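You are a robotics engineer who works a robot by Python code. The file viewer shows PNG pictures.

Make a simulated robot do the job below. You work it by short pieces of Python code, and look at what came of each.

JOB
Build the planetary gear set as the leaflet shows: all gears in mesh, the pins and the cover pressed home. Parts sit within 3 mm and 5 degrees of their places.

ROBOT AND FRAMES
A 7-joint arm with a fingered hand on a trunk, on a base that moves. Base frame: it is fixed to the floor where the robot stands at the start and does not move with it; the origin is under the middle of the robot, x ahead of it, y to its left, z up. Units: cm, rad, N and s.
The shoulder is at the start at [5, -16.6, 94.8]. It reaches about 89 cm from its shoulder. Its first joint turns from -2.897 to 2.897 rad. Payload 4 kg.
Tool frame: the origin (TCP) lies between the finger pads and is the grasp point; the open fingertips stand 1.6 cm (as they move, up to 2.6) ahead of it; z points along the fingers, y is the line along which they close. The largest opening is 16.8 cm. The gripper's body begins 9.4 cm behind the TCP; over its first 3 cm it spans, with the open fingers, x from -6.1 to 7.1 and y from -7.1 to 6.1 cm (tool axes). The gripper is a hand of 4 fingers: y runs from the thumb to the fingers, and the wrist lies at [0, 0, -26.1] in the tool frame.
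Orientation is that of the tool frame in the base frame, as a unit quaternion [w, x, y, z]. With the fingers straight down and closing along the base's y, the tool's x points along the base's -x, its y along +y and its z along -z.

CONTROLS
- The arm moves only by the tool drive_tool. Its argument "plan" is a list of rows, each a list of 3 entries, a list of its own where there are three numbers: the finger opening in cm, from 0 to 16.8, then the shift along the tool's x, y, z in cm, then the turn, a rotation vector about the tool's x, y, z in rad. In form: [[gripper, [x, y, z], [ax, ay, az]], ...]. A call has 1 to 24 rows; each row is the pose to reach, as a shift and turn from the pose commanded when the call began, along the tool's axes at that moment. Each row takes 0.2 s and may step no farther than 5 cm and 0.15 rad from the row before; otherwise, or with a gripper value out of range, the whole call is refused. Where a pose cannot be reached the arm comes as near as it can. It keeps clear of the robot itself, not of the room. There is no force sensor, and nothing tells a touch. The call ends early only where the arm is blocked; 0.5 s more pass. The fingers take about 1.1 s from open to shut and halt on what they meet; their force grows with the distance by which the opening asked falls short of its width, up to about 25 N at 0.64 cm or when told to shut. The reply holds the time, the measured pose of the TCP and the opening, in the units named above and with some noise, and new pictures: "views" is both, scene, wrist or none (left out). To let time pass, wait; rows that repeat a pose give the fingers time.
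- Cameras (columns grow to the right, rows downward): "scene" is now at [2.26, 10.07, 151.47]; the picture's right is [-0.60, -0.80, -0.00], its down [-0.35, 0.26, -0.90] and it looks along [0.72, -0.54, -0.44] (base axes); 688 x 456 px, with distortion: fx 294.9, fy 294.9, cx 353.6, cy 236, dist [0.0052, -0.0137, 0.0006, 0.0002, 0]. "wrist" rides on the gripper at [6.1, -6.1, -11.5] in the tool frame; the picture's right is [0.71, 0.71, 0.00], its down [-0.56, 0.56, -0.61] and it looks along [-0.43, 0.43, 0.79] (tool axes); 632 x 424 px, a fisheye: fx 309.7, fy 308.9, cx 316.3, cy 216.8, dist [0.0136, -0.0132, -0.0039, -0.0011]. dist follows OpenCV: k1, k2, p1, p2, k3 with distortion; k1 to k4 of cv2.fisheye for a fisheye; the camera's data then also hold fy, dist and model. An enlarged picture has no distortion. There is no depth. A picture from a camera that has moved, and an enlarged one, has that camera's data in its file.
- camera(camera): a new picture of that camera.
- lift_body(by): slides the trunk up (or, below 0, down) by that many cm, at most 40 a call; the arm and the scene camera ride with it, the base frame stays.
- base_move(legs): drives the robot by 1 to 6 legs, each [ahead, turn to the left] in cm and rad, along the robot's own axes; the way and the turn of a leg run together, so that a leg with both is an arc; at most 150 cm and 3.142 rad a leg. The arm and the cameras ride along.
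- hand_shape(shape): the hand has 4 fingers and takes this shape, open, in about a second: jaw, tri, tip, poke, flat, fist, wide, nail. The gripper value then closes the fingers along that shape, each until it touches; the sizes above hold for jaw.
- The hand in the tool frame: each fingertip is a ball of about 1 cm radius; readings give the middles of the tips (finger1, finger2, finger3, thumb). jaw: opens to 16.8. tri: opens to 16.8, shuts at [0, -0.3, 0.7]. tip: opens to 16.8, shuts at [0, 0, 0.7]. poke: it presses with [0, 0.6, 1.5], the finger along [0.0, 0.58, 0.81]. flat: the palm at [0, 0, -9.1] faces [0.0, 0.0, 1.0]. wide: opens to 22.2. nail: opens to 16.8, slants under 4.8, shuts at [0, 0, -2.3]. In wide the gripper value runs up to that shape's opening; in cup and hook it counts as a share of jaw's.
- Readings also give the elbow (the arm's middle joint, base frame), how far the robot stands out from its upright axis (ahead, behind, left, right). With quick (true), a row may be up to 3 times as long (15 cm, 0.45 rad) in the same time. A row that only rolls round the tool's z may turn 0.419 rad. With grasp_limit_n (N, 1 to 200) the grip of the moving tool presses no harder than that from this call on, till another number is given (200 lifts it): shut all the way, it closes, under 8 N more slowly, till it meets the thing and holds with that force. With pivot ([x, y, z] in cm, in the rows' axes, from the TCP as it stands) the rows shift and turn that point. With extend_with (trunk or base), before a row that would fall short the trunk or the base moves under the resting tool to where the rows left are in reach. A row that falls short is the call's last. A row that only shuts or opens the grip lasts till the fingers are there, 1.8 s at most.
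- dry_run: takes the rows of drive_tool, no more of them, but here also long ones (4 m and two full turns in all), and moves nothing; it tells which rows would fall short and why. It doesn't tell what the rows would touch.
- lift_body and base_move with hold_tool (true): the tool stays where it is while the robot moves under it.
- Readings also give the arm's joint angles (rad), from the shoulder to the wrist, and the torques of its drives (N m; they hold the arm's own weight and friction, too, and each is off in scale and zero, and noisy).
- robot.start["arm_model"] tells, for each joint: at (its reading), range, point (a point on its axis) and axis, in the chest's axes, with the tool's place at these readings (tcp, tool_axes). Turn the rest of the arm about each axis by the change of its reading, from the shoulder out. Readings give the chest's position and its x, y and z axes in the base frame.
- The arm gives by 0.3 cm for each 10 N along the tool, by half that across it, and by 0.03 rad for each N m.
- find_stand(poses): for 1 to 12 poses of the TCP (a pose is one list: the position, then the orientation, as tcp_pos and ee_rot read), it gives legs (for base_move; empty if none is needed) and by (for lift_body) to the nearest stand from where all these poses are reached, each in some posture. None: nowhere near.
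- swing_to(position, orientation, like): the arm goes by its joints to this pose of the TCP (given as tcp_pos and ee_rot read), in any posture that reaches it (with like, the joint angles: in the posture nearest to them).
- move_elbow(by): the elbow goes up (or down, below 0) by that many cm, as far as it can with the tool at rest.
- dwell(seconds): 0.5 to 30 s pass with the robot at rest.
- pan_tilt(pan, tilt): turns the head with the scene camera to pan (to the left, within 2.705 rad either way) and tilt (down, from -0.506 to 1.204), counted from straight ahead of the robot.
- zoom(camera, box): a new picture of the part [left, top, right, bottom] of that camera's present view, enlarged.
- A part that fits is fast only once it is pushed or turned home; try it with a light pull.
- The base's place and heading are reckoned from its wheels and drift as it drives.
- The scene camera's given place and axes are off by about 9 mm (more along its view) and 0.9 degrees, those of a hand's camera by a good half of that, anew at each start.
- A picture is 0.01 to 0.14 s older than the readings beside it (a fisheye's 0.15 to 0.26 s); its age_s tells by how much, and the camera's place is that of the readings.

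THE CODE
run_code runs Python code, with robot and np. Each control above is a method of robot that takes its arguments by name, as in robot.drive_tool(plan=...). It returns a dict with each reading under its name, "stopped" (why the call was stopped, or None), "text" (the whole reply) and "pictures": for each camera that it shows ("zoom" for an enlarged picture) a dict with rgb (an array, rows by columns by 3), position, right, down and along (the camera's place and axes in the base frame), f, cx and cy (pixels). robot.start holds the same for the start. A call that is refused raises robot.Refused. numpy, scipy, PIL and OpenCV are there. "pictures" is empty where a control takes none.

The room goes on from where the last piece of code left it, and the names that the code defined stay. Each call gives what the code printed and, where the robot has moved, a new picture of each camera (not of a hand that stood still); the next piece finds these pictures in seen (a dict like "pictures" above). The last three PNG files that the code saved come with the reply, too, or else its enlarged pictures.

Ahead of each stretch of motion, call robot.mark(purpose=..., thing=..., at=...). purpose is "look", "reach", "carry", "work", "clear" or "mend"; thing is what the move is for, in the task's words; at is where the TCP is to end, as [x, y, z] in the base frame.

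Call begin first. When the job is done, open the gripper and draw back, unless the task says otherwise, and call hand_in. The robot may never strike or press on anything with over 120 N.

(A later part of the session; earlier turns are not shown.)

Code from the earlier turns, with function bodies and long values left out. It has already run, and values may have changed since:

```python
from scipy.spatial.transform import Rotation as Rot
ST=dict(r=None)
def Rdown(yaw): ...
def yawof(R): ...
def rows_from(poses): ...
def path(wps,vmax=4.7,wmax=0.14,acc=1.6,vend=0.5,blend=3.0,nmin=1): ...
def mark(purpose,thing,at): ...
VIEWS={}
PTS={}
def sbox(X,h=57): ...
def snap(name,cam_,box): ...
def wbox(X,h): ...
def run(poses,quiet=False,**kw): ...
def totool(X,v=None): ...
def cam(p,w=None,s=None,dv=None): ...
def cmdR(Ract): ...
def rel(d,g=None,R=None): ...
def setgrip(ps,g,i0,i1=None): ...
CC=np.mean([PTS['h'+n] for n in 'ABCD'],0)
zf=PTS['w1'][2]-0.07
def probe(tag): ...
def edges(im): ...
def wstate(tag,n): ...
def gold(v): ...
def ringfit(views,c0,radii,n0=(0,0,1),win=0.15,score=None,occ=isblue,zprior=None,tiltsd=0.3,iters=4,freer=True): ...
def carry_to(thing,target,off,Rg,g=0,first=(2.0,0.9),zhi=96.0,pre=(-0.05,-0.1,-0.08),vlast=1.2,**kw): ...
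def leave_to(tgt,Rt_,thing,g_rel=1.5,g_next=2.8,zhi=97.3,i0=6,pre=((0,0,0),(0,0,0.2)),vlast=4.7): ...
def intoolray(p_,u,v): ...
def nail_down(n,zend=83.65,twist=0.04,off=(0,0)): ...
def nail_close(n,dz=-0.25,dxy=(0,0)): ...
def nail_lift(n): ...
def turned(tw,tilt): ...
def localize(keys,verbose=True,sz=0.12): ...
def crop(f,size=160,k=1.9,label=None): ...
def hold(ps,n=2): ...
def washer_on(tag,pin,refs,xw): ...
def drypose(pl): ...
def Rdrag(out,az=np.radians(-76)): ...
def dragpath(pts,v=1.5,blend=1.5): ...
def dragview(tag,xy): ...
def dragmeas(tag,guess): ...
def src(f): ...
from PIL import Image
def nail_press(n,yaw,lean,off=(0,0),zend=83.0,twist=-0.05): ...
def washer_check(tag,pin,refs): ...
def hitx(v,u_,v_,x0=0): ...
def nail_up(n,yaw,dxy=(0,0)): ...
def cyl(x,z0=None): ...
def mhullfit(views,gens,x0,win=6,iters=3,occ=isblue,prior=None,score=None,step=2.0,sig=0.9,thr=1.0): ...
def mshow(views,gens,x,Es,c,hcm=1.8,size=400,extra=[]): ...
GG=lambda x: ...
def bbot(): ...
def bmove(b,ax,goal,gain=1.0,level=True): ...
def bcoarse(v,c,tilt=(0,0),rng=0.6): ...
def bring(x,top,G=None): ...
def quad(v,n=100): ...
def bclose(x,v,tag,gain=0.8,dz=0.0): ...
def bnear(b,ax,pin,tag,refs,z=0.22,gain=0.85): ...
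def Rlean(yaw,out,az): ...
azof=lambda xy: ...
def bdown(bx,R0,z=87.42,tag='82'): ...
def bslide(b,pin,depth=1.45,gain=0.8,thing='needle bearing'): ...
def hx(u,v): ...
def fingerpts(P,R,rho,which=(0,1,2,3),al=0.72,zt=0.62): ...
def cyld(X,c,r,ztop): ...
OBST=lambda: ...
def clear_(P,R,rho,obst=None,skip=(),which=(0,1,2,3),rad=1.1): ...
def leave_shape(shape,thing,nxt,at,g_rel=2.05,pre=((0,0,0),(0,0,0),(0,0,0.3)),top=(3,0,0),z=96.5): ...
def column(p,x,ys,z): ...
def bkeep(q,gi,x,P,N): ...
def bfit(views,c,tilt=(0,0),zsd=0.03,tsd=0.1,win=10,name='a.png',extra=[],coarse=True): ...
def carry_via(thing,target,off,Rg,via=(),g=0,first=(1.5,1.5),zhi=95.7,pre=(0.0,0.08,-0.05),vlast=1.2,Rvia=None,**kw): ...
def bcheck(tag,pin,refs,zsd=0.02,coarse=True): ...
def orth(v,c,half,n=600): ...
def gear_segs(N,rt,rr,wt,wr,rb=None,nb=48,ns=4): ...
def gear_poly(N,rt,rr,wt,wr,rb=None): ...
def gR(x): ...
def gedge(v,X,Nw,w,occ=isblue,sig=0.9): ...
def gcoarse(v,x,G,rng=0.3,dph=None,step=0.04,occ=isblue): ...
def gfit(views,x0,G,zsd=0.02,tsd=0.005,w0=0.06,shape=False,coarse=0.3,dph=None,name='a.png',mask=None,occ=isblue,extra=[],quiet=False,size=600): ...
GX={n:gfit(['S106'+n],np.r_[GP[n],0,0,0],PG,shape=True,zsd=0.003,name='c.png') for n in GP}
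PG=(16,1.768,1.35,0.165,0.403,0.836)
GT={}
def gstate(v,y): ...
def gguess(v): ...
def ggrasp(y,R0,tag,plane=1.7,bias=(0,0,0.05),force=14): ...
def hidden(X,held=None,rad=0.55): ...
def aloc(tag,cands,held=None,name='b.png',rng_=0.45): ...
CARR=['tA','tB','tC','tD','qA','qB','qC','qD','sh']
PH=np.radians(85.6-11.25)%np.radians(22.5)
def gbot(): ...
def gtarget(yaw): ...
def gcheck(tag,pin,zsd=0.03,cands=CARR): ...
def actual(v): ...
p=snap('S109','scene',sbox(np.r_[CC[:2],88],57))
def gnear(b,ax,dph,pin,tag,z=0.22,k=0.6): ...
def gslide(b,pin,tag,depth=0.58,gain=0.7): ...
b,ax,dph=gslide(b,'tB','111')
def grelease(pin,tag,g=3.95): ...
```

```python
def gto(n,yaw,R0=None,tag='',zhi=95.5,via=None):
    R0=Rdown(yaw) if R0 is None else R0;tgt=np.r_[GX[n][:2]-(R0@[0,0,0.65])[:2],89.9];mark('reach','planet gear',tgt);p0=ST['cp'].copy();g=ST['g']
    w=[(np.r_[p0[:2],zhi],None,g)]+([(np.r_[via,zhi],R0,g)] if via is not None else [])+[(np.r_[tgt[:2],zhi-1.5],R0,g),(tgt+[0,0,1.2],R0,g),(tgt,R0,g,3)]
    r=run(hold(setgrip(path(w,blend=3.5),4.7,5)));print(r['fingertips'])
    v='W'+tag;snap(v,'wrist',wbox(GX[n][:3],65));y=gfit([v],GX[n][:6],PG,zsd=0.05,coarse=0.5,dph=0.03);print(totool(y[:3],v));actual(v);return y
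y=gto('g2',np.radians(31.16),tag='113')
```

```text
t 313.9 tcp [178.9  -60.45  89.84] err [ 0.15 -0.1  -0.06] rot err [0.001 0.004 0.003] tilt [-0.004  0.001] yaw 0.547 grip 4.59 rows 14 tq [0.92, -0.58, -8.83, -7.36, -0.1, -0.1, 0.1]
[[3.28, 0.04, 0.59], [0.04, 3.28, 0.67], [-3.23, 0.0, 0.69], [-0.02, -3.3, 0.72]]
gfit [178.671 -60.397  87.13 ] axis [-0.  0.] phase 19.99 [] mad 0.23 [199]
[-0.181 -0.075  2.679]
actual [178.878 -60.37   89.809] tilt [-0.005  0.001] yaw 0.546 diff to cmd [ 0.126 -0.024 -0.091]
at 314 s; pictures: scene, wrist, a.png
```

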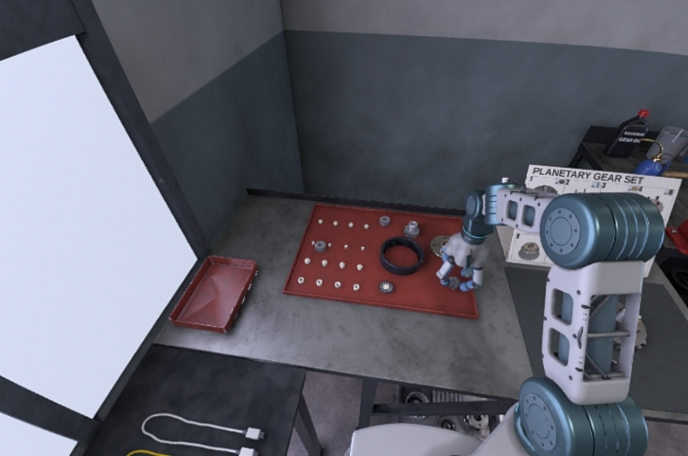

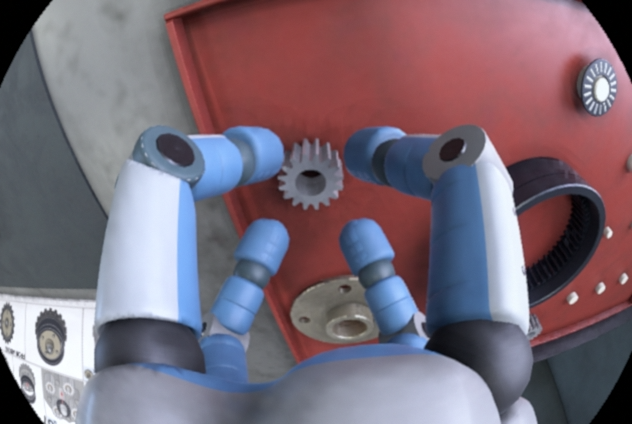

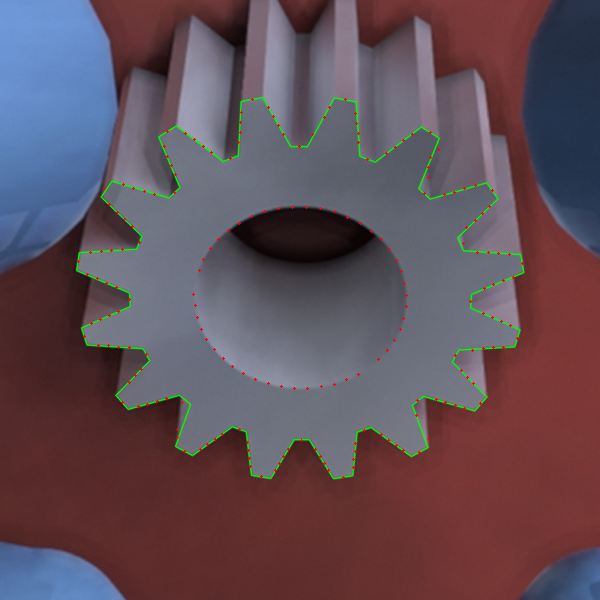

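```python
def ggrasp(y,R0,tag,below=0.25):
    tgt=np.r_[y[:2]+0.6*ST['diff'][:2],y[2]-below+0.04]-R0@[-0.02,0.03,0.65];mark('reach','planet gear',tgt);Rt=cmdR(R0);g=ST['g']
    ps=path([(np.r_[tgt[:2],tgt[2]+1.2],Rt,None,0.9),(tgt,Rt,None,0.8)],blend=0.3)
    r=run(ps+[(tgt,Rt,g),(tgt,Rt,0),(tgt,Rt,0)],grasp_limit_n=7);print(r['fingertips'])
    v='W'+tag;snap(v,'wrist',wbox(y[:3],65));y=gfit([v],y[:6],PG,zsd=0.1,tsd=0.03,coarse=0.35,dph=0.12);gstate(v,y);return y
def gapyaw(y,near): p=np.radians(22.5);g=y[5]+p/2;return near+((g-near+p/2)%p-p/2)
y=ggrasp(y,Rdown(gapyaw(y,0.545)),'114')
```

```text
t 316.0 tcp [178.67 -60.45  87.56] err [-0.08 -0.08 -0.01] rot err [0.002 0.003 0.004] tilt [0.002 0.001] yaw 0.547 grip 2.72 rows 6 tq [0.44, -0.46, -8.67, -7.56, 0.1, -0.12, 0.15]
[[2.47, 0.04, 0.68], [-0.06, 2.48, 0.68], [-2.4, 0.05, 0.68], [-0.02, -2.42, 0.73]]
gfit [178.79  -60.357  87.108] axis [0.002 0.001] phase 20.01 [] mad 0.26 [181]
  in tool [0.04  0.037 0.466] axis [ 0.006  0.001 -1.   ] gap offset from tool x 0.02 deg
at 316 s; pictures: scene, wrist, a.png
```

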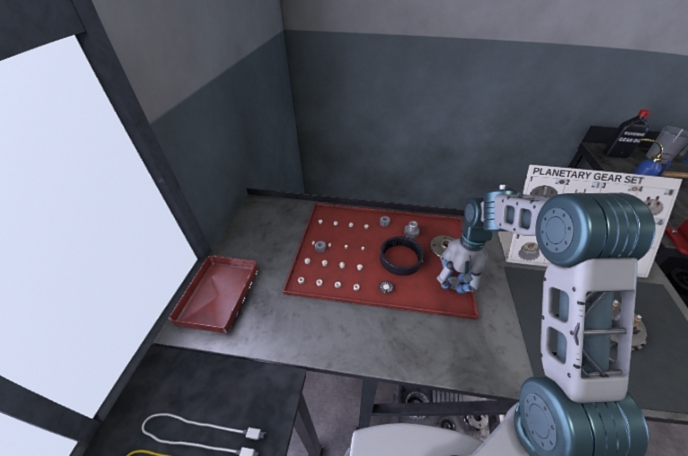

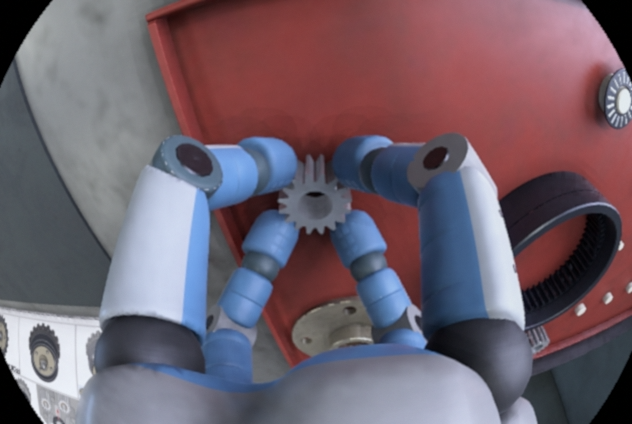

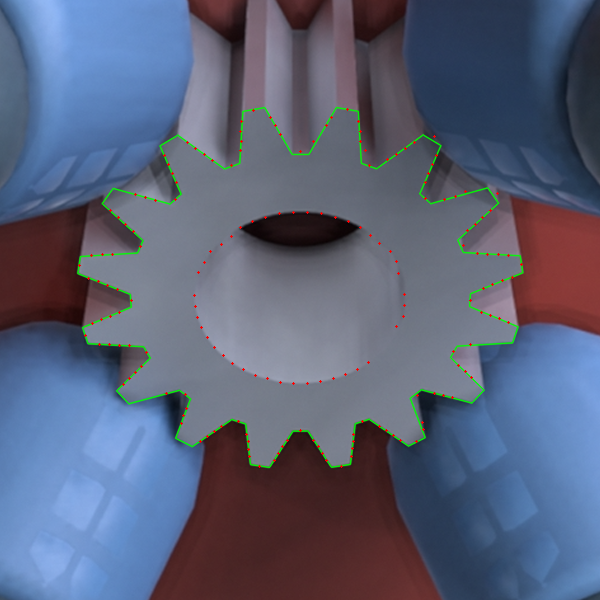

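```python
Rg=gtarget(np.radians(40.6))
r=carry_via('planet gear',PTS['tC']+[0,0,0.4],gbot(),Rg,first=(2.0,1.0),zhi=95.5,pre=(0,0.05,0),grasp_limit_n=14);print(r['fingertips'])
b,ax,dph=gcheck('115','tC')
```

```text
t 319.5 tcp [137.74 -54.71  93.1 ] err [ 0.05 -0.21  0.04] rot err [0.    0.002 0.002] tilt [0.003 0.003] yaw 0.711 grip 2.86 rows 17 tq [1.17, -1.01, -11.69, -8.67, 0.18, -0.15, 0.12]
[[2.37, 0.01, 0.56], [0.01, 2.38, 0.69], [-2.42, 0.04, 0.64], [0.03, -2.26, 0.65]]
aloc ['tB', 'tD', 'qA', 'qD', 'sh'] -> ['tB', 'tD', 'qA', 'qD', 'sh'] [-0.094  0.13   0.067] [-0.    -0.    -0.001] res [ 0.3  0.6 -1.  -0.5 -0.1  0.1  0.9 -0.1 -0.2 -0.2]
actual [137.643 -54.513  93.149] tilt [0.002 0.004] yaw 0.712 diff to cmd [-0.05  -0.011  0.086]
gfit [137.674 -54.533  92.756] axis [ 0.003 -0.002] phase 6.93 [] mad 0.20 [164]
  in tool [0.009 0.035 0.392] axis [ 0.005  0.002 -1.   ] gap offset from tool x 0.11 deg
  bottom rel pin [-0.082  0.025  0.56 ] over bearing 1.45 phase error 0.08 deg
at 320 s; pictures: scene, wrist, b.png, a.png
```

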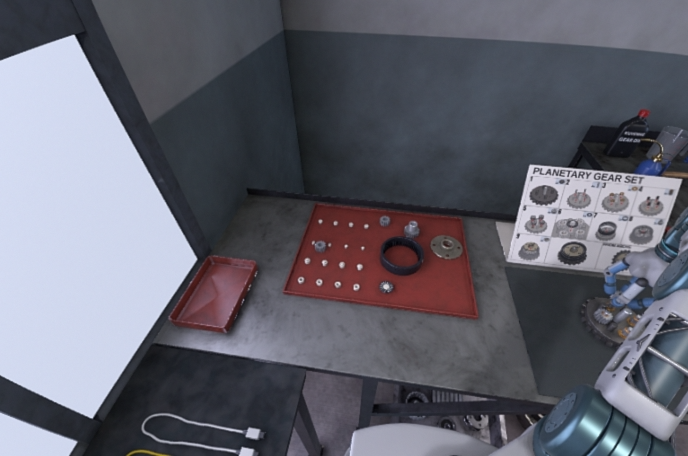

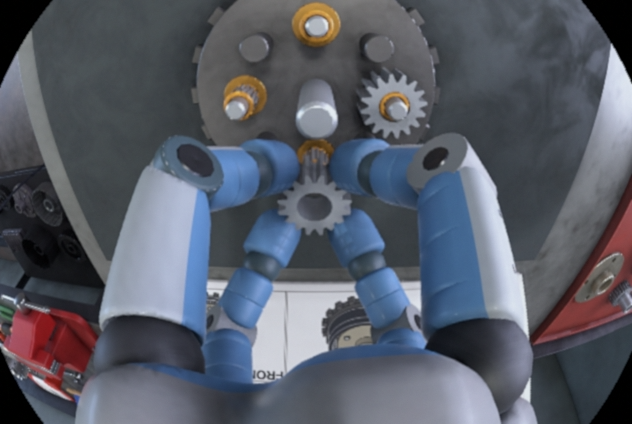

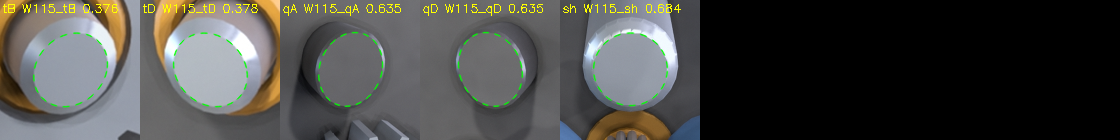

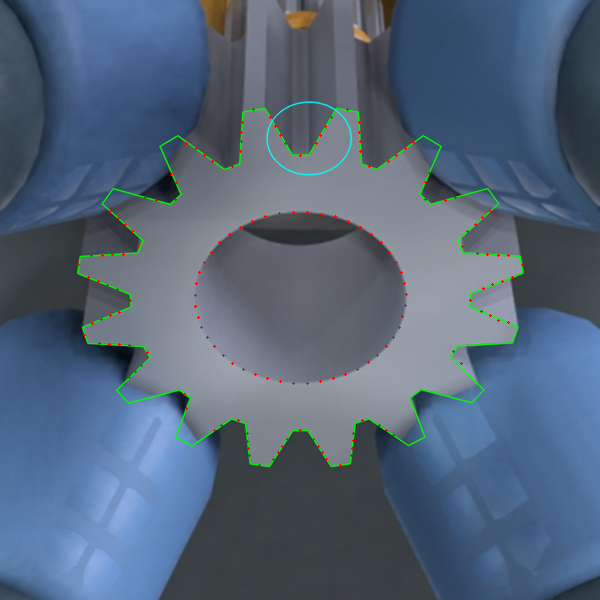

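```python
b,ax,dph=gnear(b,ax,dph,'tC','116')
```

```text
t 320.6 tcp [137.69 -54.67  91.92] err [ 0.   -0.13 -0.04] rot err [0.002 0.005 0.004] tilt [0.003 0.003] yaw 0.711 grip 2.86 rows 5 tq [0.69, -0.58, -11.8, -8.9, -0.02, -0.01, 0.15]
aloc ['tB', 'tD', 'qA', 'qD', 'sh'] -> ['tB', 'tD', 'qA', 'qD', 'sh'] [0.047 0.033 0.105] [-0.    -0.    -0.001] res [ 0.2  0.3 -1.1 -0.3 -0.1  0.1  0.9 -0.1  0.1 -0.1]
actual [137.664 -54.557  92.02 ] tilt [0.002 0.004] yaw 0.712 diff to cmd [-0.024 -0.018  0.06 ]
gfit [137.697 -54.565  91.648] axis [ 0.002 -0.003] phase 6.93 [] mad 0.20 [164]
  in tool [0.019 0.028 0.372] axis [ 0.004  0.002 -1.   ] gap offset from tool x 0.09 deg
  bottom rel pin [-0.058 -0.007 -0.548] over bearing 0.34 phase error 0.08 deg
at 321 s; pictures: scene, wrist, b.png, a.png
```

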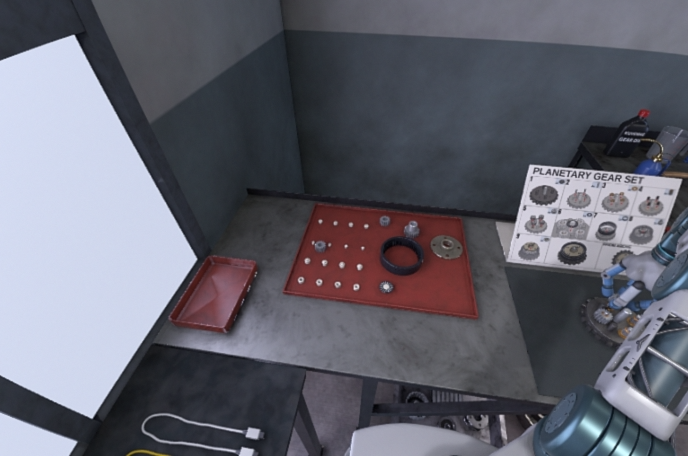

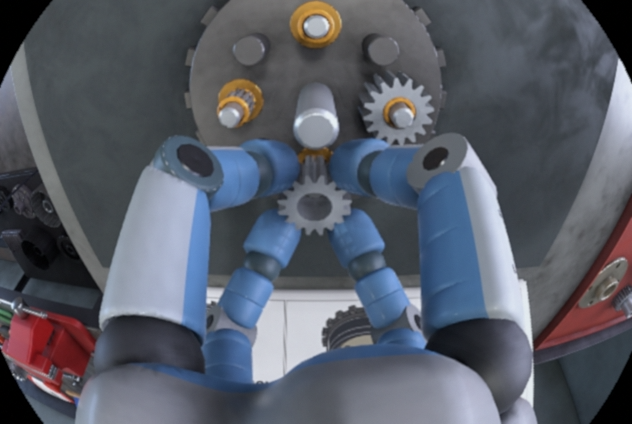

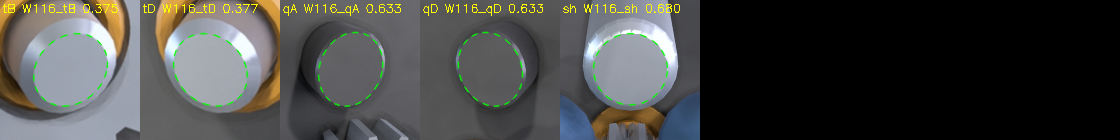

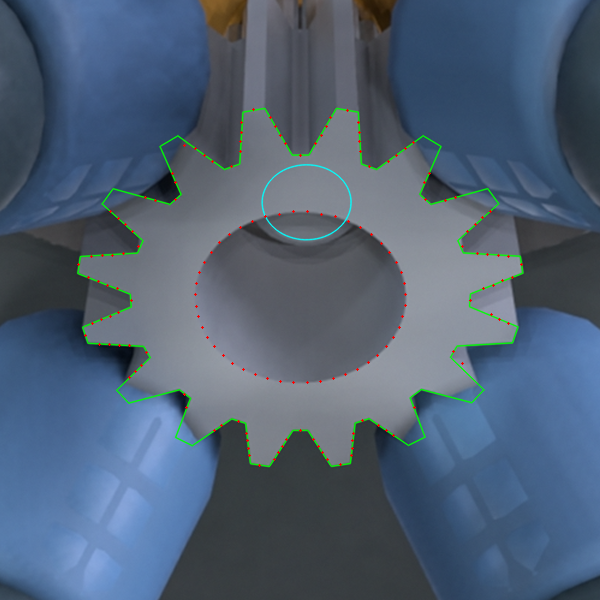

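```python
def gfinish(b,pin,tag,depth=0.55):
    b,ax,dph=gslide(b,pin,tag+'a',depth)
    if b[2]<89.355-0.33 and abs(np.degrees(dph))<0.7 and np.hypot(*(b-PTS[pin])[:2])<0.1: return grelease(pin,tag+'b')
    print('NOT released');return b,ax,dph
yC=gfinish(b,'tC','117')
```

```text
t 322.3 tcp [137.73 -54.51  91.09] err [ 0.03  0.04 -0.04] rot err [0.002 0.005 0.004] tilt [0.003 0.003] yaw 0.711 grip 2.86 rows 6 tq [0.73, -0.41, -11.8, -8.99, 0.18, -0.13, 0.15]
[[2.37, 0.01, 0.56], [0.01, 2.38, 0.69], [-2.42, 0.04, 0.64], [0.03, -2.26, 0.65]]
aloc ['tA', 'tB', 'tD', 'qA', 'qD', 'sh'] -> ['tA', 'tB', 'tD', 'qA', 'qD', 'sh'] [-0.063 -0.058  0.086] [-0.  0. -0.] res [-0.2  1.   0.4  0.  -1.2 -0.3 -0.2 -0.1  0.5 -0.3  0.5 -0.2]
actual [137.63  -54.503  91.167] tilt [0.003 0.004] yaw 0.711 diff to cmd [-0.074  0.05   0.041]
gfit [137.665 -54.51   90.796] axis [0.006 0.001] phase 6.90 [] mad 0.21 [161]
  in tool [0.02  0.029 0.371] axis [ 0.011  0.002 -1.   ] gap offset from tool x 0.08 deg
  bottom rel pin [-0.098  0.04  -1.4  ] over bearing -0.51 phase error 0.05 deg
NOT released
at 322 s; pictures: scene, wrist, b.png, a.png
```

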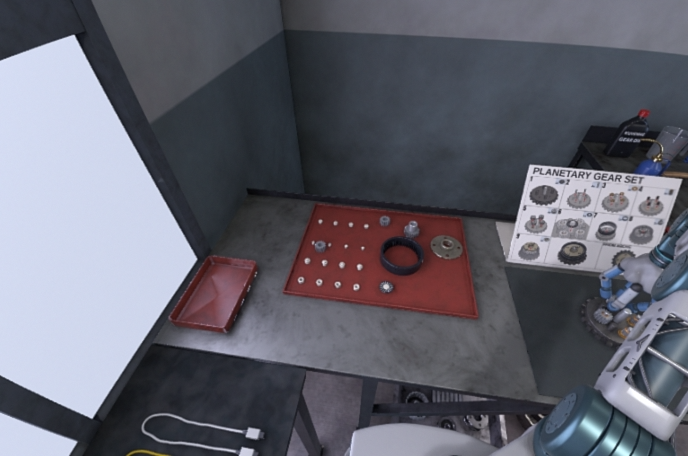

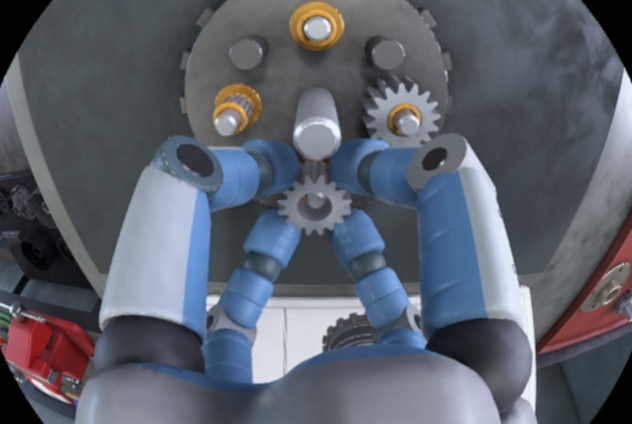

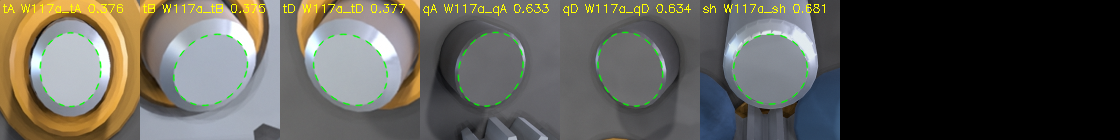

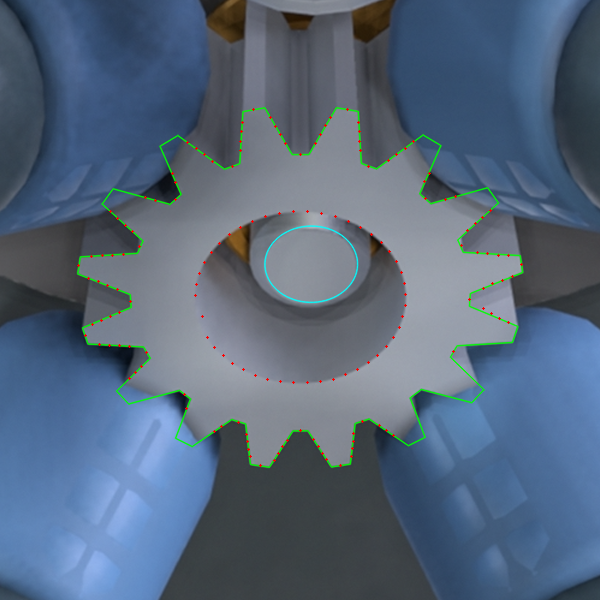

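```python
yC=grelease('tC','118')
def phases(tag,pins,cam_='wrist'):
    out={}
    for n in pins:
        c=np.r_[PTS[n][:2],89.41];v='P'+tag+n;snap(v,cam_,wbox(c,62) if cam_=='wrist' else sbox(c,57))
        y=gfit([v],np.r_[c,0,0,PH],PG,zsd=0.05,tsd=0.01,coarse=0.12,name=None,quiet=True);p=np.radians(22.5);out[n]=y
        print(n,'rel seat',(y[:3]-c).round(2),'phase error %.2f'%np.degrees((y[5]-PH+p/2)%p-p/2))
    return out
o=phases('118',['tB'])
```

```text
t 323.9 tcp [137.58 -54.61  91.68] err [-0.05 -0.11  0.11] rot err [-0.     0.006  0.003] tilt [0.002 0.001] yaw 0.711 grip 3.87 rows 4 tq [0.04, -0.3, -11.38, -8.98, 0.07, 0.1, 0.12]
[[2.93, -0.02, 0.6], [0.09, 2.85, 0.54], [-2.93, -0.04, 0.65], [-0.01, -2.9, 0.68]]
aloc ['tA', 'tB', 'tC', 'tD', 'qA', 'qD', 'sh'] -> ['tA', 'tB', 'tC', 'tD', 'qA', 'qD', 'sh'] [ 0.014  0.005 -0.249] [0. 0. 0.] res [-0.4  1.1  0.5  0.3  0.7 -2.  -1.2  0.2 -0.  -0.2  0.1 -0.3  0.3  0.2]
actual [137.609 -54.489  91.364] tilt [0.002 0.003] yaw 0.710 diff to cmd [-0.021  0.014 -0.203]
gfit [137.717 -54.61   89.439] axis [0.    0.002] phase 6.96 [] mad 0.22 [190]
  top rel seat [-0.033 -0.058  0.084] phase error 0.11
tB rel seat [-0.02  0.    0.04] phase error -0.06
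at 324 s; pictures: scene, wrist, b.png, a.png
```

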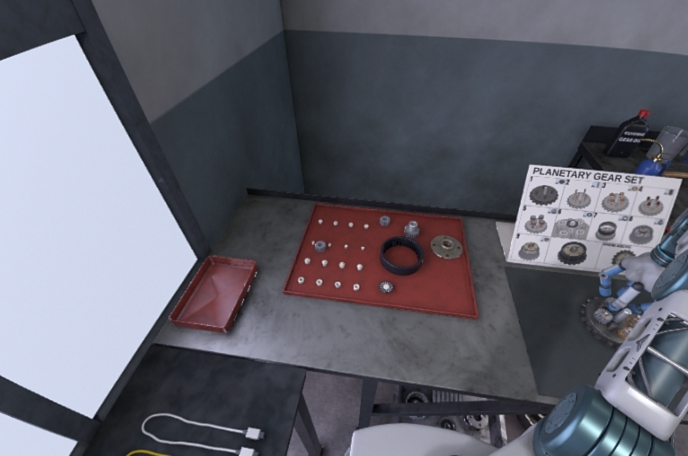

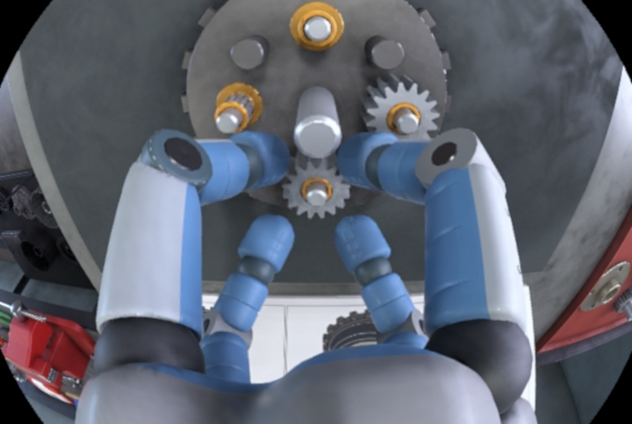

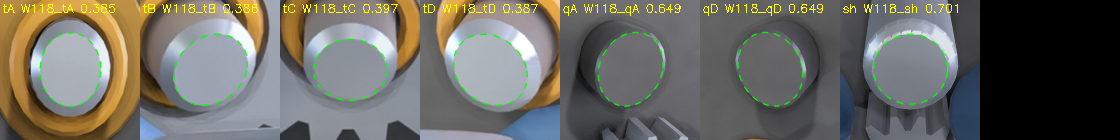

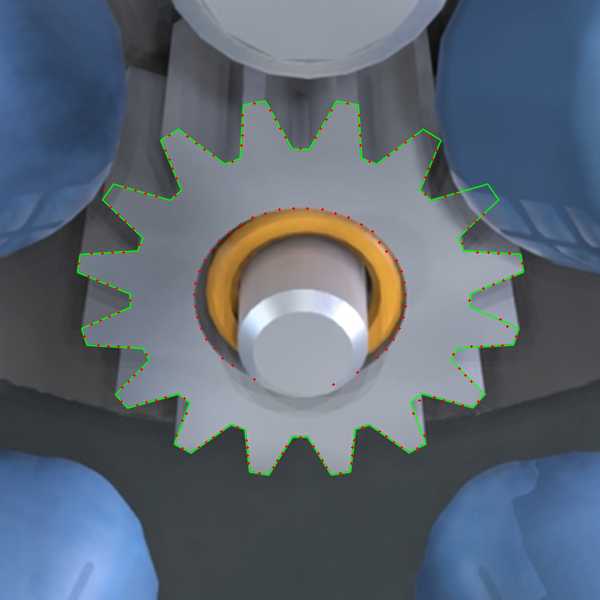

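```python
y=gto('g3',np.radians(5.4),tag='119')
```

```text
t 329.0 tcp [219.78 -71.69  89.71] err [ 0.16 -0.04 -0.19] rot err [-0.002  0.002  0.004] tilt [-0.002 -0.002] yaw 0.098 grip 4.62 rows 24 tq [1.02, -0.92, -12.5, -8.49, -0.07, -0.04, 0.15]
[[3.35, -0.05, 0.6], [0.0, 3.26, 0.6], [-3.32, -0.06, 0.72], [0.02, -3.3, 0.7]]
gfit [219.712 -71.604  87.161] axis [0.002 0.   ] phase 16.83 [] mad 0.24 [200]
[-0.021 -0.008  2.586]
actual [219.742 -71.607  89.747] tilt [-0.003 -0.001] yaw 0.098 diff to cmd [ 0.121  0.045 -0.153]
at 329 s; pictures: scene, wrist, a.png
```

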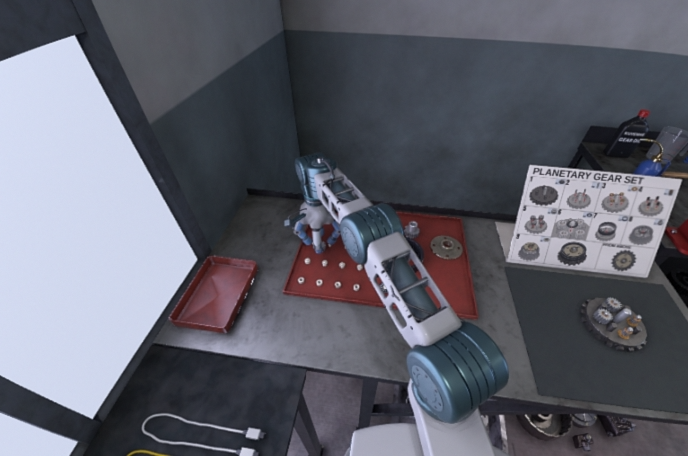

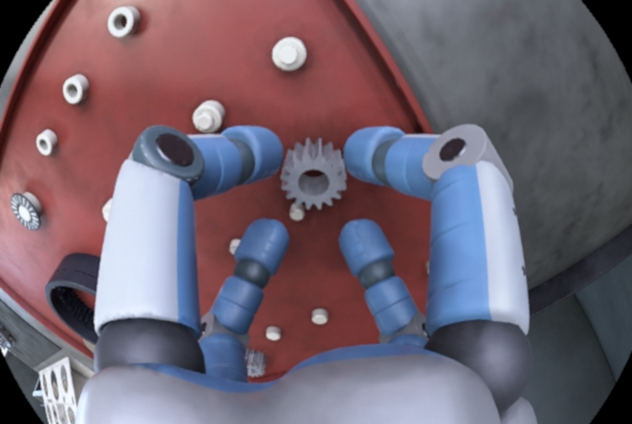

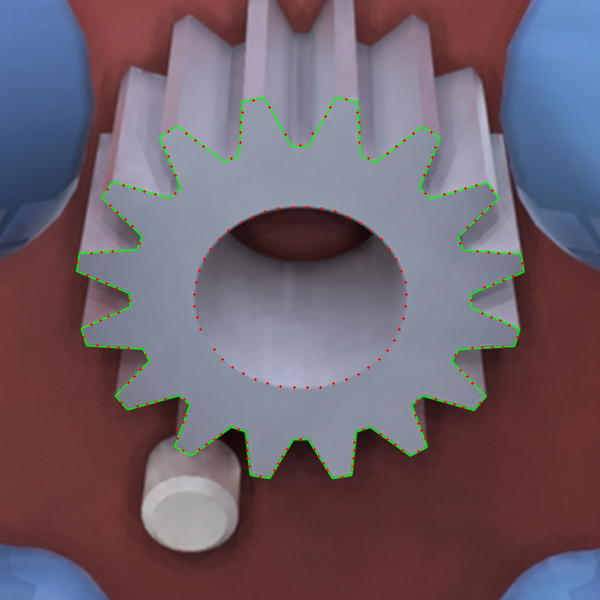

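```python
y=ggrasp(y,Rdown(gapyaw(y,0.098)),'120')
```

```text
t 331.1 tcp [219.88 -71.65  87.79] err [ 0.08 -0.1   0.19] rot err [-0.003  0.005  0.004] tilt [-0.002 -0.002] yaw 0.098 grip 2.78 rows 6 tq [0.63, -0.71, -12.28, -8.79, -0.12, -0.16, 0.17]
[[2.52, 0.01, 0.72], [-0.03, 2.65, 0.71], [-2.59, -0.03, 0.71], [-0.04, -2.28, 0.67]]
gfit [219.89  -71.854  87.104] axis [0.001 0.   ] phase 15.58 [] mad 0.26 [195]
  in tool [-0.039  0.159  0.597] axis [-0.001  0.002 -1.   ] gap offset from tool x 1.27 deg
at 331 s; pictures: scene, wrist, a.png
```

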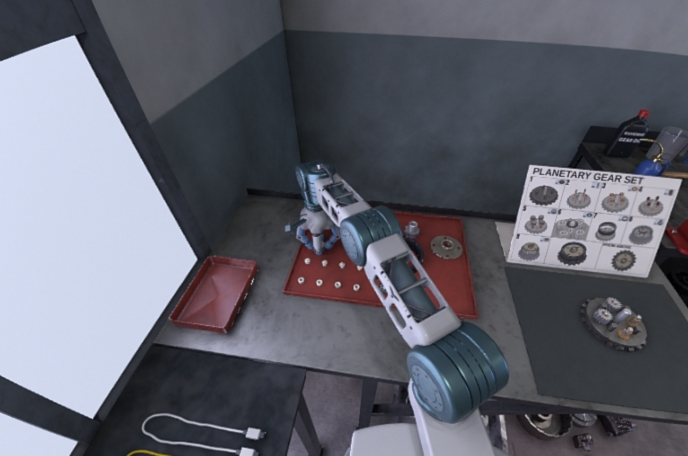

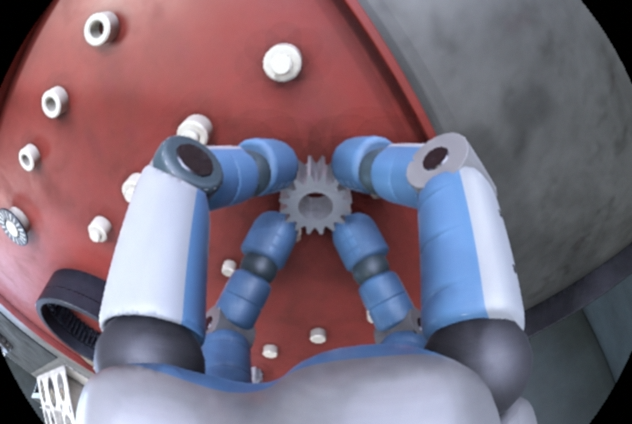

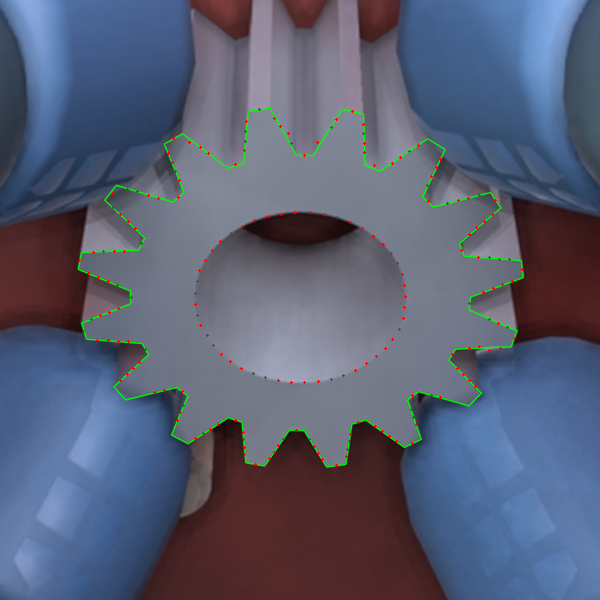

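```python
Rg=gtarget(np.radians(40.6));GT['c'][:2]=[-0.01,0.06]
r=carry_via('planet gear',PTS['tD']+[0,0,0.4],gbot(),Rg,first=(2.0,0.9),zhi=95.7,pre=(0,0.05,0),grasp_limit_n=14);print(r['fingertips'])
b,ax,dph=gcheck('121','tD',zsd=0.08)
```

```text
t 337.3 tcp [134.02 -50.06  93.57] err [-0.02  0.09  0.38] rot err [-0.004 -0.    -0.001] tilt [ 0.    -0.006] yaw 0.730 grip 2.83 rows 28 tq [0.91, -1.02, -11.78, -8.7, 0.18, -0.15, 0.15]
[[2.38, 0.05, 0.57], [-0.05, 2.55, 0.59], [-2.43, 0.02, 0.72], [0.04, -2.23, 0.75]]
aloc ['tA', 'qD'] -> ['tA', 'qD'] [-0.068 -0.07   0.018] [ 0. -0. -0.] res [ 0.1  0.8 -0.2 -0.7]
actual [133.978 -50.082  93.561] tilt [-0.001 -0.006] yaw 0.729 diff to cmd [-0.06   0.071  0.371]
gfit [134.102 -50.239  93.033] axis [-0.007  0.001] phase 7.59 [] mad 0.21 [158]
  in tool [-0.01   0.198  0.528] axis [-0.01  -0.002 -1.   ] gap offset from tool x 0.43 deg
  bottom rel pin [0.046 0.014 0.84 ] over bearing 1.73 phase error 0.74 deg
at 337 s; pictures: scene, wrist, b.png, a.png
```

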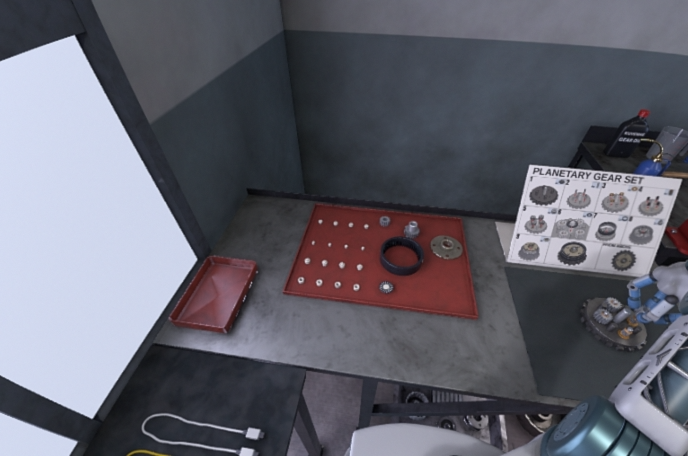

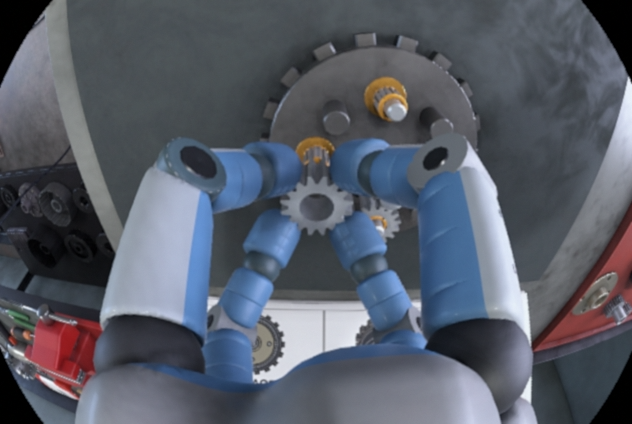

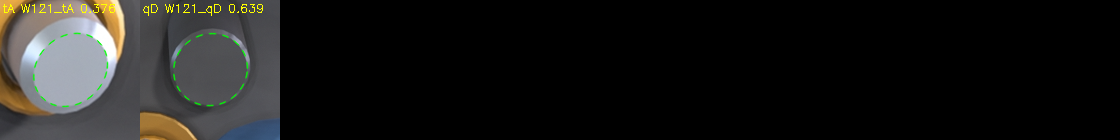

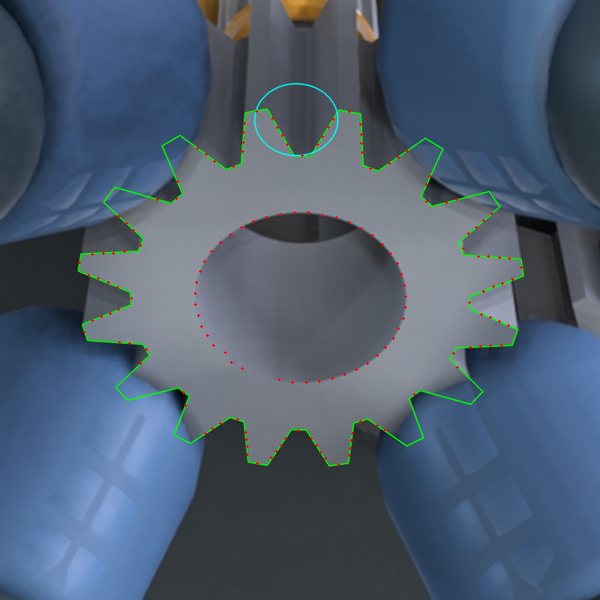

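```python
b,ax,dph=gnear(b,ax,dph,'tD','122',z=0.15)
```

```text
t 338.5 tcp [134.04 -50.18  92.14] err [ 0.12 -0.13 -0.03] rot err [-0.005  0.003  0.002] tilt [-0.011 -0.006] yaw 0.719 grip 2.84 rows 5 tq [0.62, -0.56, -11.76, -8.88, 0.06, -0.03, 0.14]
aloc ['tA', 'qD'] -> ['tA', 'qD'] [-0.092 -0.082  0.006] [ 0. -0. -0.] res [-0.1  0.4 -0.  -0.3]
actual [133.948 -50.184  92.149] tilt [-0.01  -0.006] yaw 0.720 diff to cmd [ 0.032 -0.129 -0.02 ]
gfit [134.069 -50.336  91.634] axis [0.002 0.001] phase 7.10 [] mad 0.19 [159]
  in tool [-0.004  0.195  0.515] axis [-0.009 -0.002 -1.   ] gap offset from tool x 0.41 deg
  bottom rel pin [-0.005 -0.083 -0.559] over bearing 0.33 phase error 0.25 deg
at 339 s; pictures: scene, wrist, b.png, a.png
```

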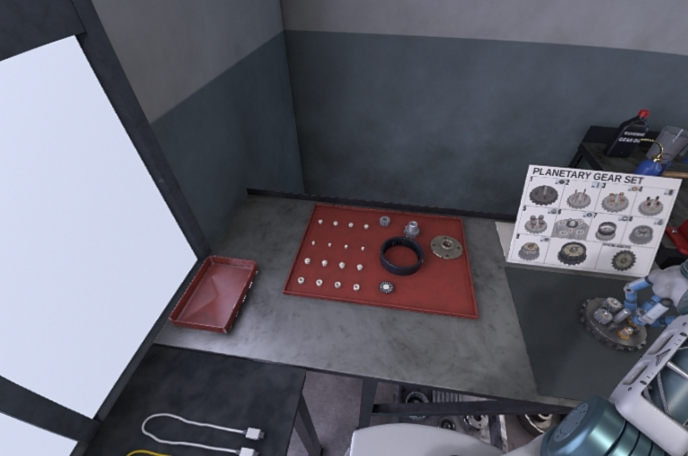

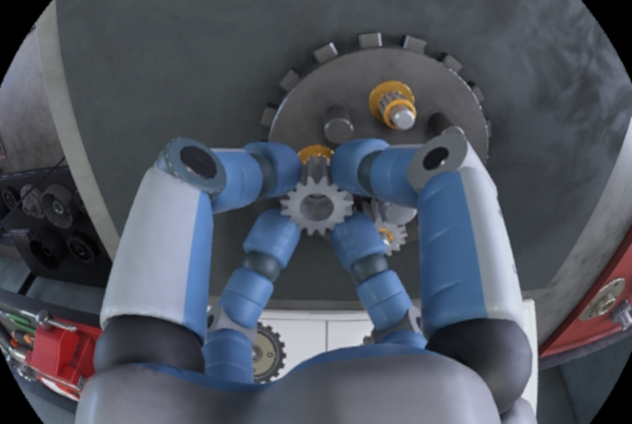

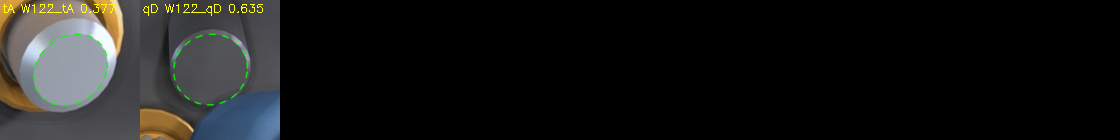

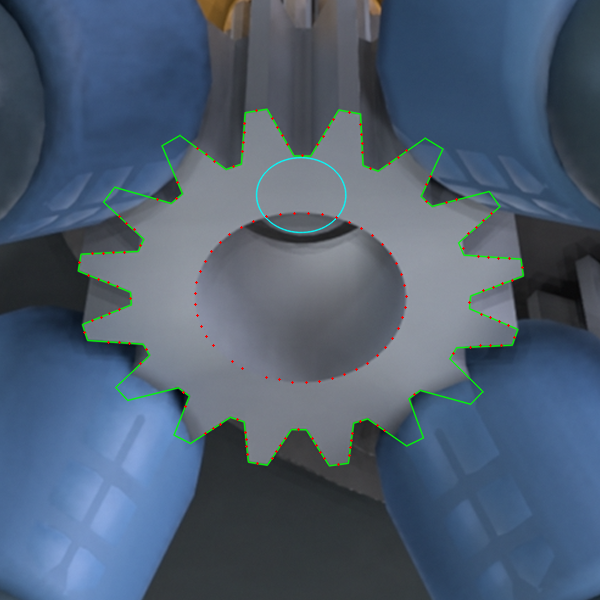

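```python
def gfinish(b,pin,tag,depth=0.58):
    b,ax,dph=gslide(b,pin,tag+'a',depth)
    if b[2]<89.355-0.33 and abs(np.degrees(dph))<0.7 and np.hypot(*(b-PTS[pin])[:2])<0.13: return grelease(pin,tag+'b')
    print('NOT released');return b,ax,dph
yD=gfinish(b,'tD','123',0.6)
```

```text
t 340.2 tcp [134.05 -50.16  91.25] err [ 0.1  -0.03  0.03] rot err [-0.005  0.003  0.002] tilt [-0.011 -0.006] yaw 0.719 grip 2.84 rows 6 tq [0.26, -0.56, -11.72, -8.94, -0.13, -0.08, 0.17]
[[2.38, 0.05, 0.57], [-0.05, 2.55, 0.59], [-2.43, 0.02, 0.72], [0.04, -2.23, 0.75]]
aloc ['tA', 'qD'] -> ['tA', 'qD'] [-0.058 -0.074  0.008] [ 0. -0. -0.] res [-0.   0.6 -0.1 -0.5]
actual [133.999 -50.179  91.21 ] tilt [-0.01  -0.005] yaw 0.720 diff to cmd [ 0.047 -0.053 -0.01 ]
gfit [134.108 -50.318  90.701] axis [-0.003  0.005] phase 7.12 [] mad 0.20 [159]
  in tool [-0.004  0.179  0.509] axis [-0.01  -0.009 -1.   ] gap offset from tool x 0.36 deg
  bottom rel pin [ 0.044 -0.072 -1.491] over bearing -0.60 phase error 0.27 deg
t 342.0 tcp [134.   -50.22  91.69] err [ 0.   -0.04  0.08] rot err [-0.005  0.003  0.002] tilt [-0.011 -0.006] yaw 0.719 grip 3.75 rows 4 tq [0.15, -0.13, -11.3, -9.02, 0.16, 0.07, 0.13]
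[[2.9, 0.02, 0.69], [-0.08, 2.78, 0.61], [-2.91, 0.0, 0.67], [0.05, -2.88, 0.68]]
aloc ['tA', 'tD', 'qD'] -> ['tA', 'tD', 'qD'] [-0.077  0.101 -0.087] [ 0. -0. -0.] res [-0.1  1.1 -0.7  0.   0.6 -1.5]
actual [133.931 -50.073  91.598] tilt [-0.01  -0.006] yaw 0.719 diff to cmd [-0.067  0.106 -0.013]
gfit [134.085 -50.219  89.441] axis [0. 0.] phase 7.40 [] mad 0.21 [194]
  top rel seat [0.015 0.037 0.086] phase error 0.55
at 342 s; pictures: scene, wrist, b.png, a.png
```

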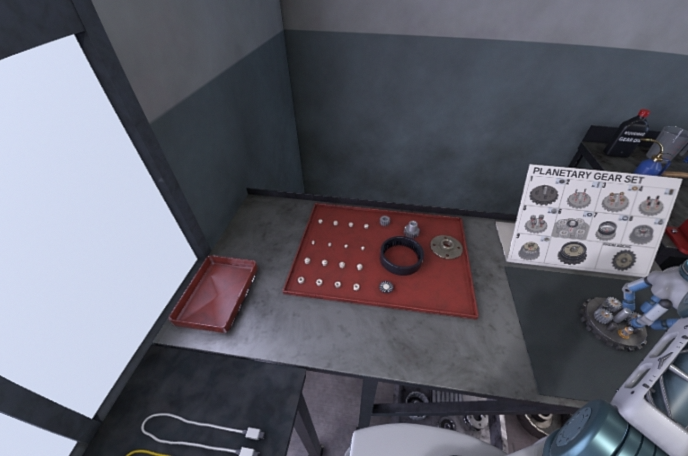

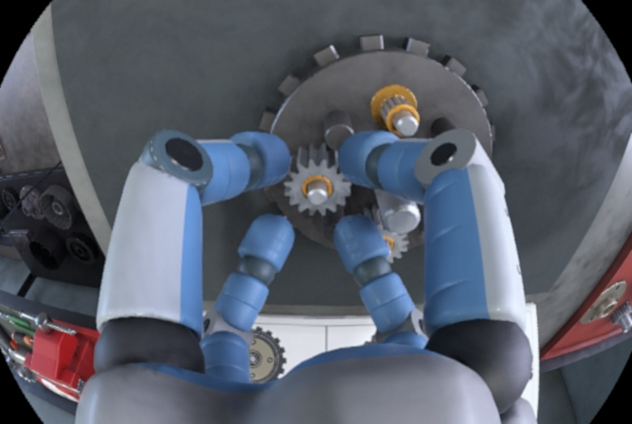

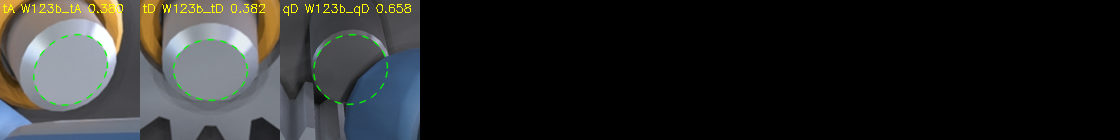

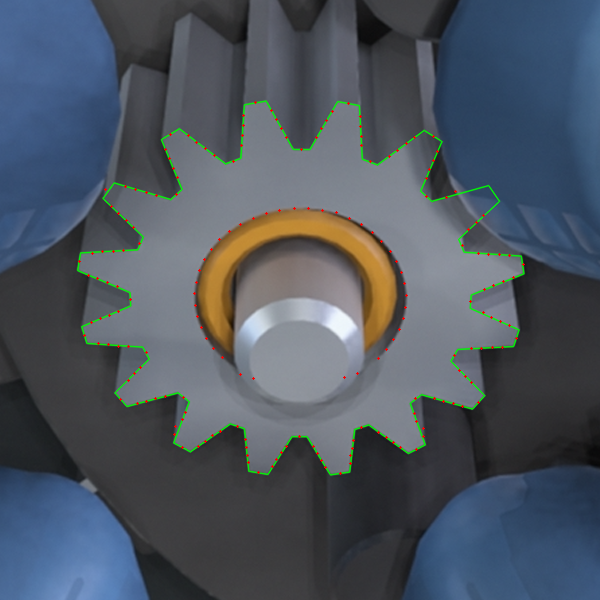

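```python
yaw4=np.radians(44.15);az4=yaw4-0.75*np.pi
for out in (0.17,0.18,0.19,0.2):
    R_=Rlean(yaw4,out,az4);P_=np.r_[GX['g4'][:2],zf+1.7]-R_@[0,0,0.65]
    t=robot.dry_run(plan=rows_from([(np.array([134,-50.2,96]),ST['cR'],4.2),(np.array([170,-63,96]),R_,4.2),(P_+[0,0,3],R_,4.2),(P_+[0,-0.2,0],R_,4.2)]))['text'];print(out,t[:90])
    if t.startswith('every'): break
R4g=Rlean(yaw4,out+0.005,az4)
def gto(n,R0,tag='',zhi=95.5,via=None,g2=4.7,z=89.9):
    tgt=np.r_[GX[n][:2]-(R0@[0,0,0.65])[:2],z];mark('reach','planet gear',tgt);p0=ST['cp'].copy();g=ST['g']
    w=[(np.r_[p0[:2],zhi],None,g)]+([(np.r_[via,zhi],R0,g)] if via is not None else [])+[(np.r_[tgt[:2],zhi-1.5],R0,g),(tgt+[0,0,1.2],R0,g),(tgt,R0,g,3)]
    r=run(hold(setgrip(path(w,blend=3.5),g2,5)));print(r['fingertips'])
    v='W'+tag;snap(v,'wrist',wbox(GX[n][:3],65));y=gfit([v],GX[n][:6],PG,zsd=0.05,coarse=0.5,dph=0.03);print(totool(y[:3],v));actual(v);return y
y=gto('g4',R4g,'124',via=(170,-65),g2=4.3,z=90.1)
```

```text
0.17 would fall short: row 3, 4 (row 3: the arm can't take that pose from this posture; short b
0.18 would fall short: row 3, 4 (row 3: the arm can't take that pose from this posture; short b
0.19 every row is in reach
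fingertips at the last pose, as now bent (base frame): [[200.7, -84.
!! None clock: 346.8
tcp_pos: [198.39, -85.14, 92.6]
ee_rot: [0.09, 0.922, 0.374, -0.04]
grip_width: 4.03
shape: jaw
fingertips: [[3.13, 0.07, 0.69], [0.03, 3.02, 0.77], [-3.09, -0.09, 0.71], [0.03, -3.14, 0.64]]
joint angles: [-0.281, 0.019, 1.262, 0.326, 0.176, 1.356, -0.775]
joint torques: [0.57, -0.67, -12.8, -8.82, 0.14, -0.51, 0.1]
elbow: [194.87, -51.82, 115.08]
out of reach, approached as far as the arm can: row 19 (row 19: the arm can't take that pose from this posture; short by 1.3 cm and 0.0 rad)
joints allow a turn about the tool's z of: [3.84, -2.269]
trunk travel left (down, up): [-59.1, -0.1]
robot x, y, heading: [187.92, -3.82, -1.663]
stands out: [86.0, 26.4, 26.7, 26.7]
chest position: [187.86, -3.68, 110.59]
chest axes: [[-0.0915, -0.9958, -0.0001], [0.9958, -0.0915, -0.0004], [0.0004, -0.0001, 1.0]]
head pan, tilt: [0.15, 0.798]
Traceback (most recent call last):
  File "code195", line 12, in <module>
    y=gto('g4',R4g,'124',via=(170,-65),g2=4.3,z=90.1)
  File "code195", line 10, in gto
    r=run(hold(setgrip(path(w,blend=3.5),g2,5)));print(r['fingertips'])
  File "code39", line 79, in run
    print('!!',r['stopped'],r['text']);setst(r);raise RuntimeError('stopped')
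                                                ^^^^^^^^^^^^^^^^^^^^^^^^^^^^^
RuntimeError: stopped
at 347 s; pictures: scene, wrist
```

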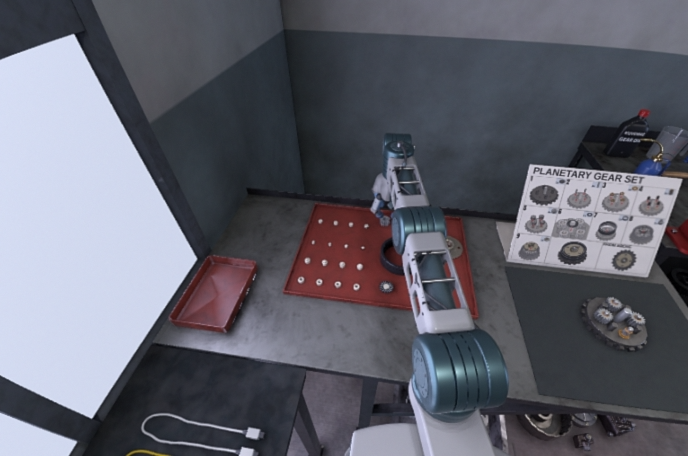

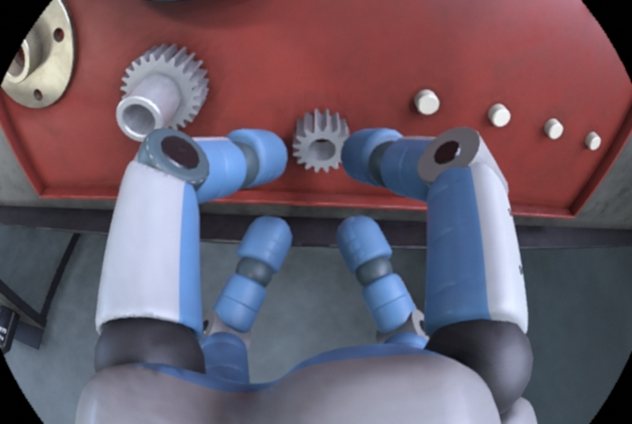

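```python
R4g=Rlean(yaw4,0.2,az4);tgt=np.r_[GX['g4'][:2]-(R4g@[0,0,0.65])[:2],89.9];mark('reach','planet gear',tgt)
ps=hold(path([(tgt+[0,0.15,1.3],R4g,4.3),(tgt,R4g,4.3)],blend=0.5));ps=setgrip(ps,4.3,0)
t=robot.dry_run(plan=rows_from(ps))['text'];print(t)
assert t.startswith('every')
r=run(ps);v='W124';snap(v,'wrist',wbox(GX['g4'][:3],65));y=gfit([v],GX['g4'][:6],PG,zsd=0.05,coarse=0.5,dph=0.03);print(totool(y[:3],v));actual(v)
snap('W124sun','wrist',wbox(np.array([189.3,-81.3,88]),75));Image.fromarray(VIEWS['W124sun']['rgb']).save('b.png')
```

```text
every row is in reach
fingertips at the last pose, as now bent (base frame): [[200.9, -83.6, 88.7], [200.9, -87.9, 89.6], [196.5, -87.8, 89.6], [196.5, -83.5, 88.7]]
t 347.9 tcp [198.62 -85.44  89.71] err [ 0.01  0.07 -0.19] rot err [ 0.001  0.003 -0.   ] tilt [-0.006 -0.198] yaw 0.761 grip 4.03 rows 4 tq [0.67, -0.72, -12.86, -9.09, -0.09, -0.42, 0.19]
gfit [198.665 -85.599  87.198] axis [0.002 0.002] phase 10.35 [] mad 0.26 [187]
[ 0.25  -0.198  2.47 ]
actual [198.636 -85.419  89.682] tilt [-0.005 -0.198] yaw 0.760 diff to cmd [ 0.03   0.089 -0.218]
at 348 s; pictures: scene, wrist, a.png, b.png
```

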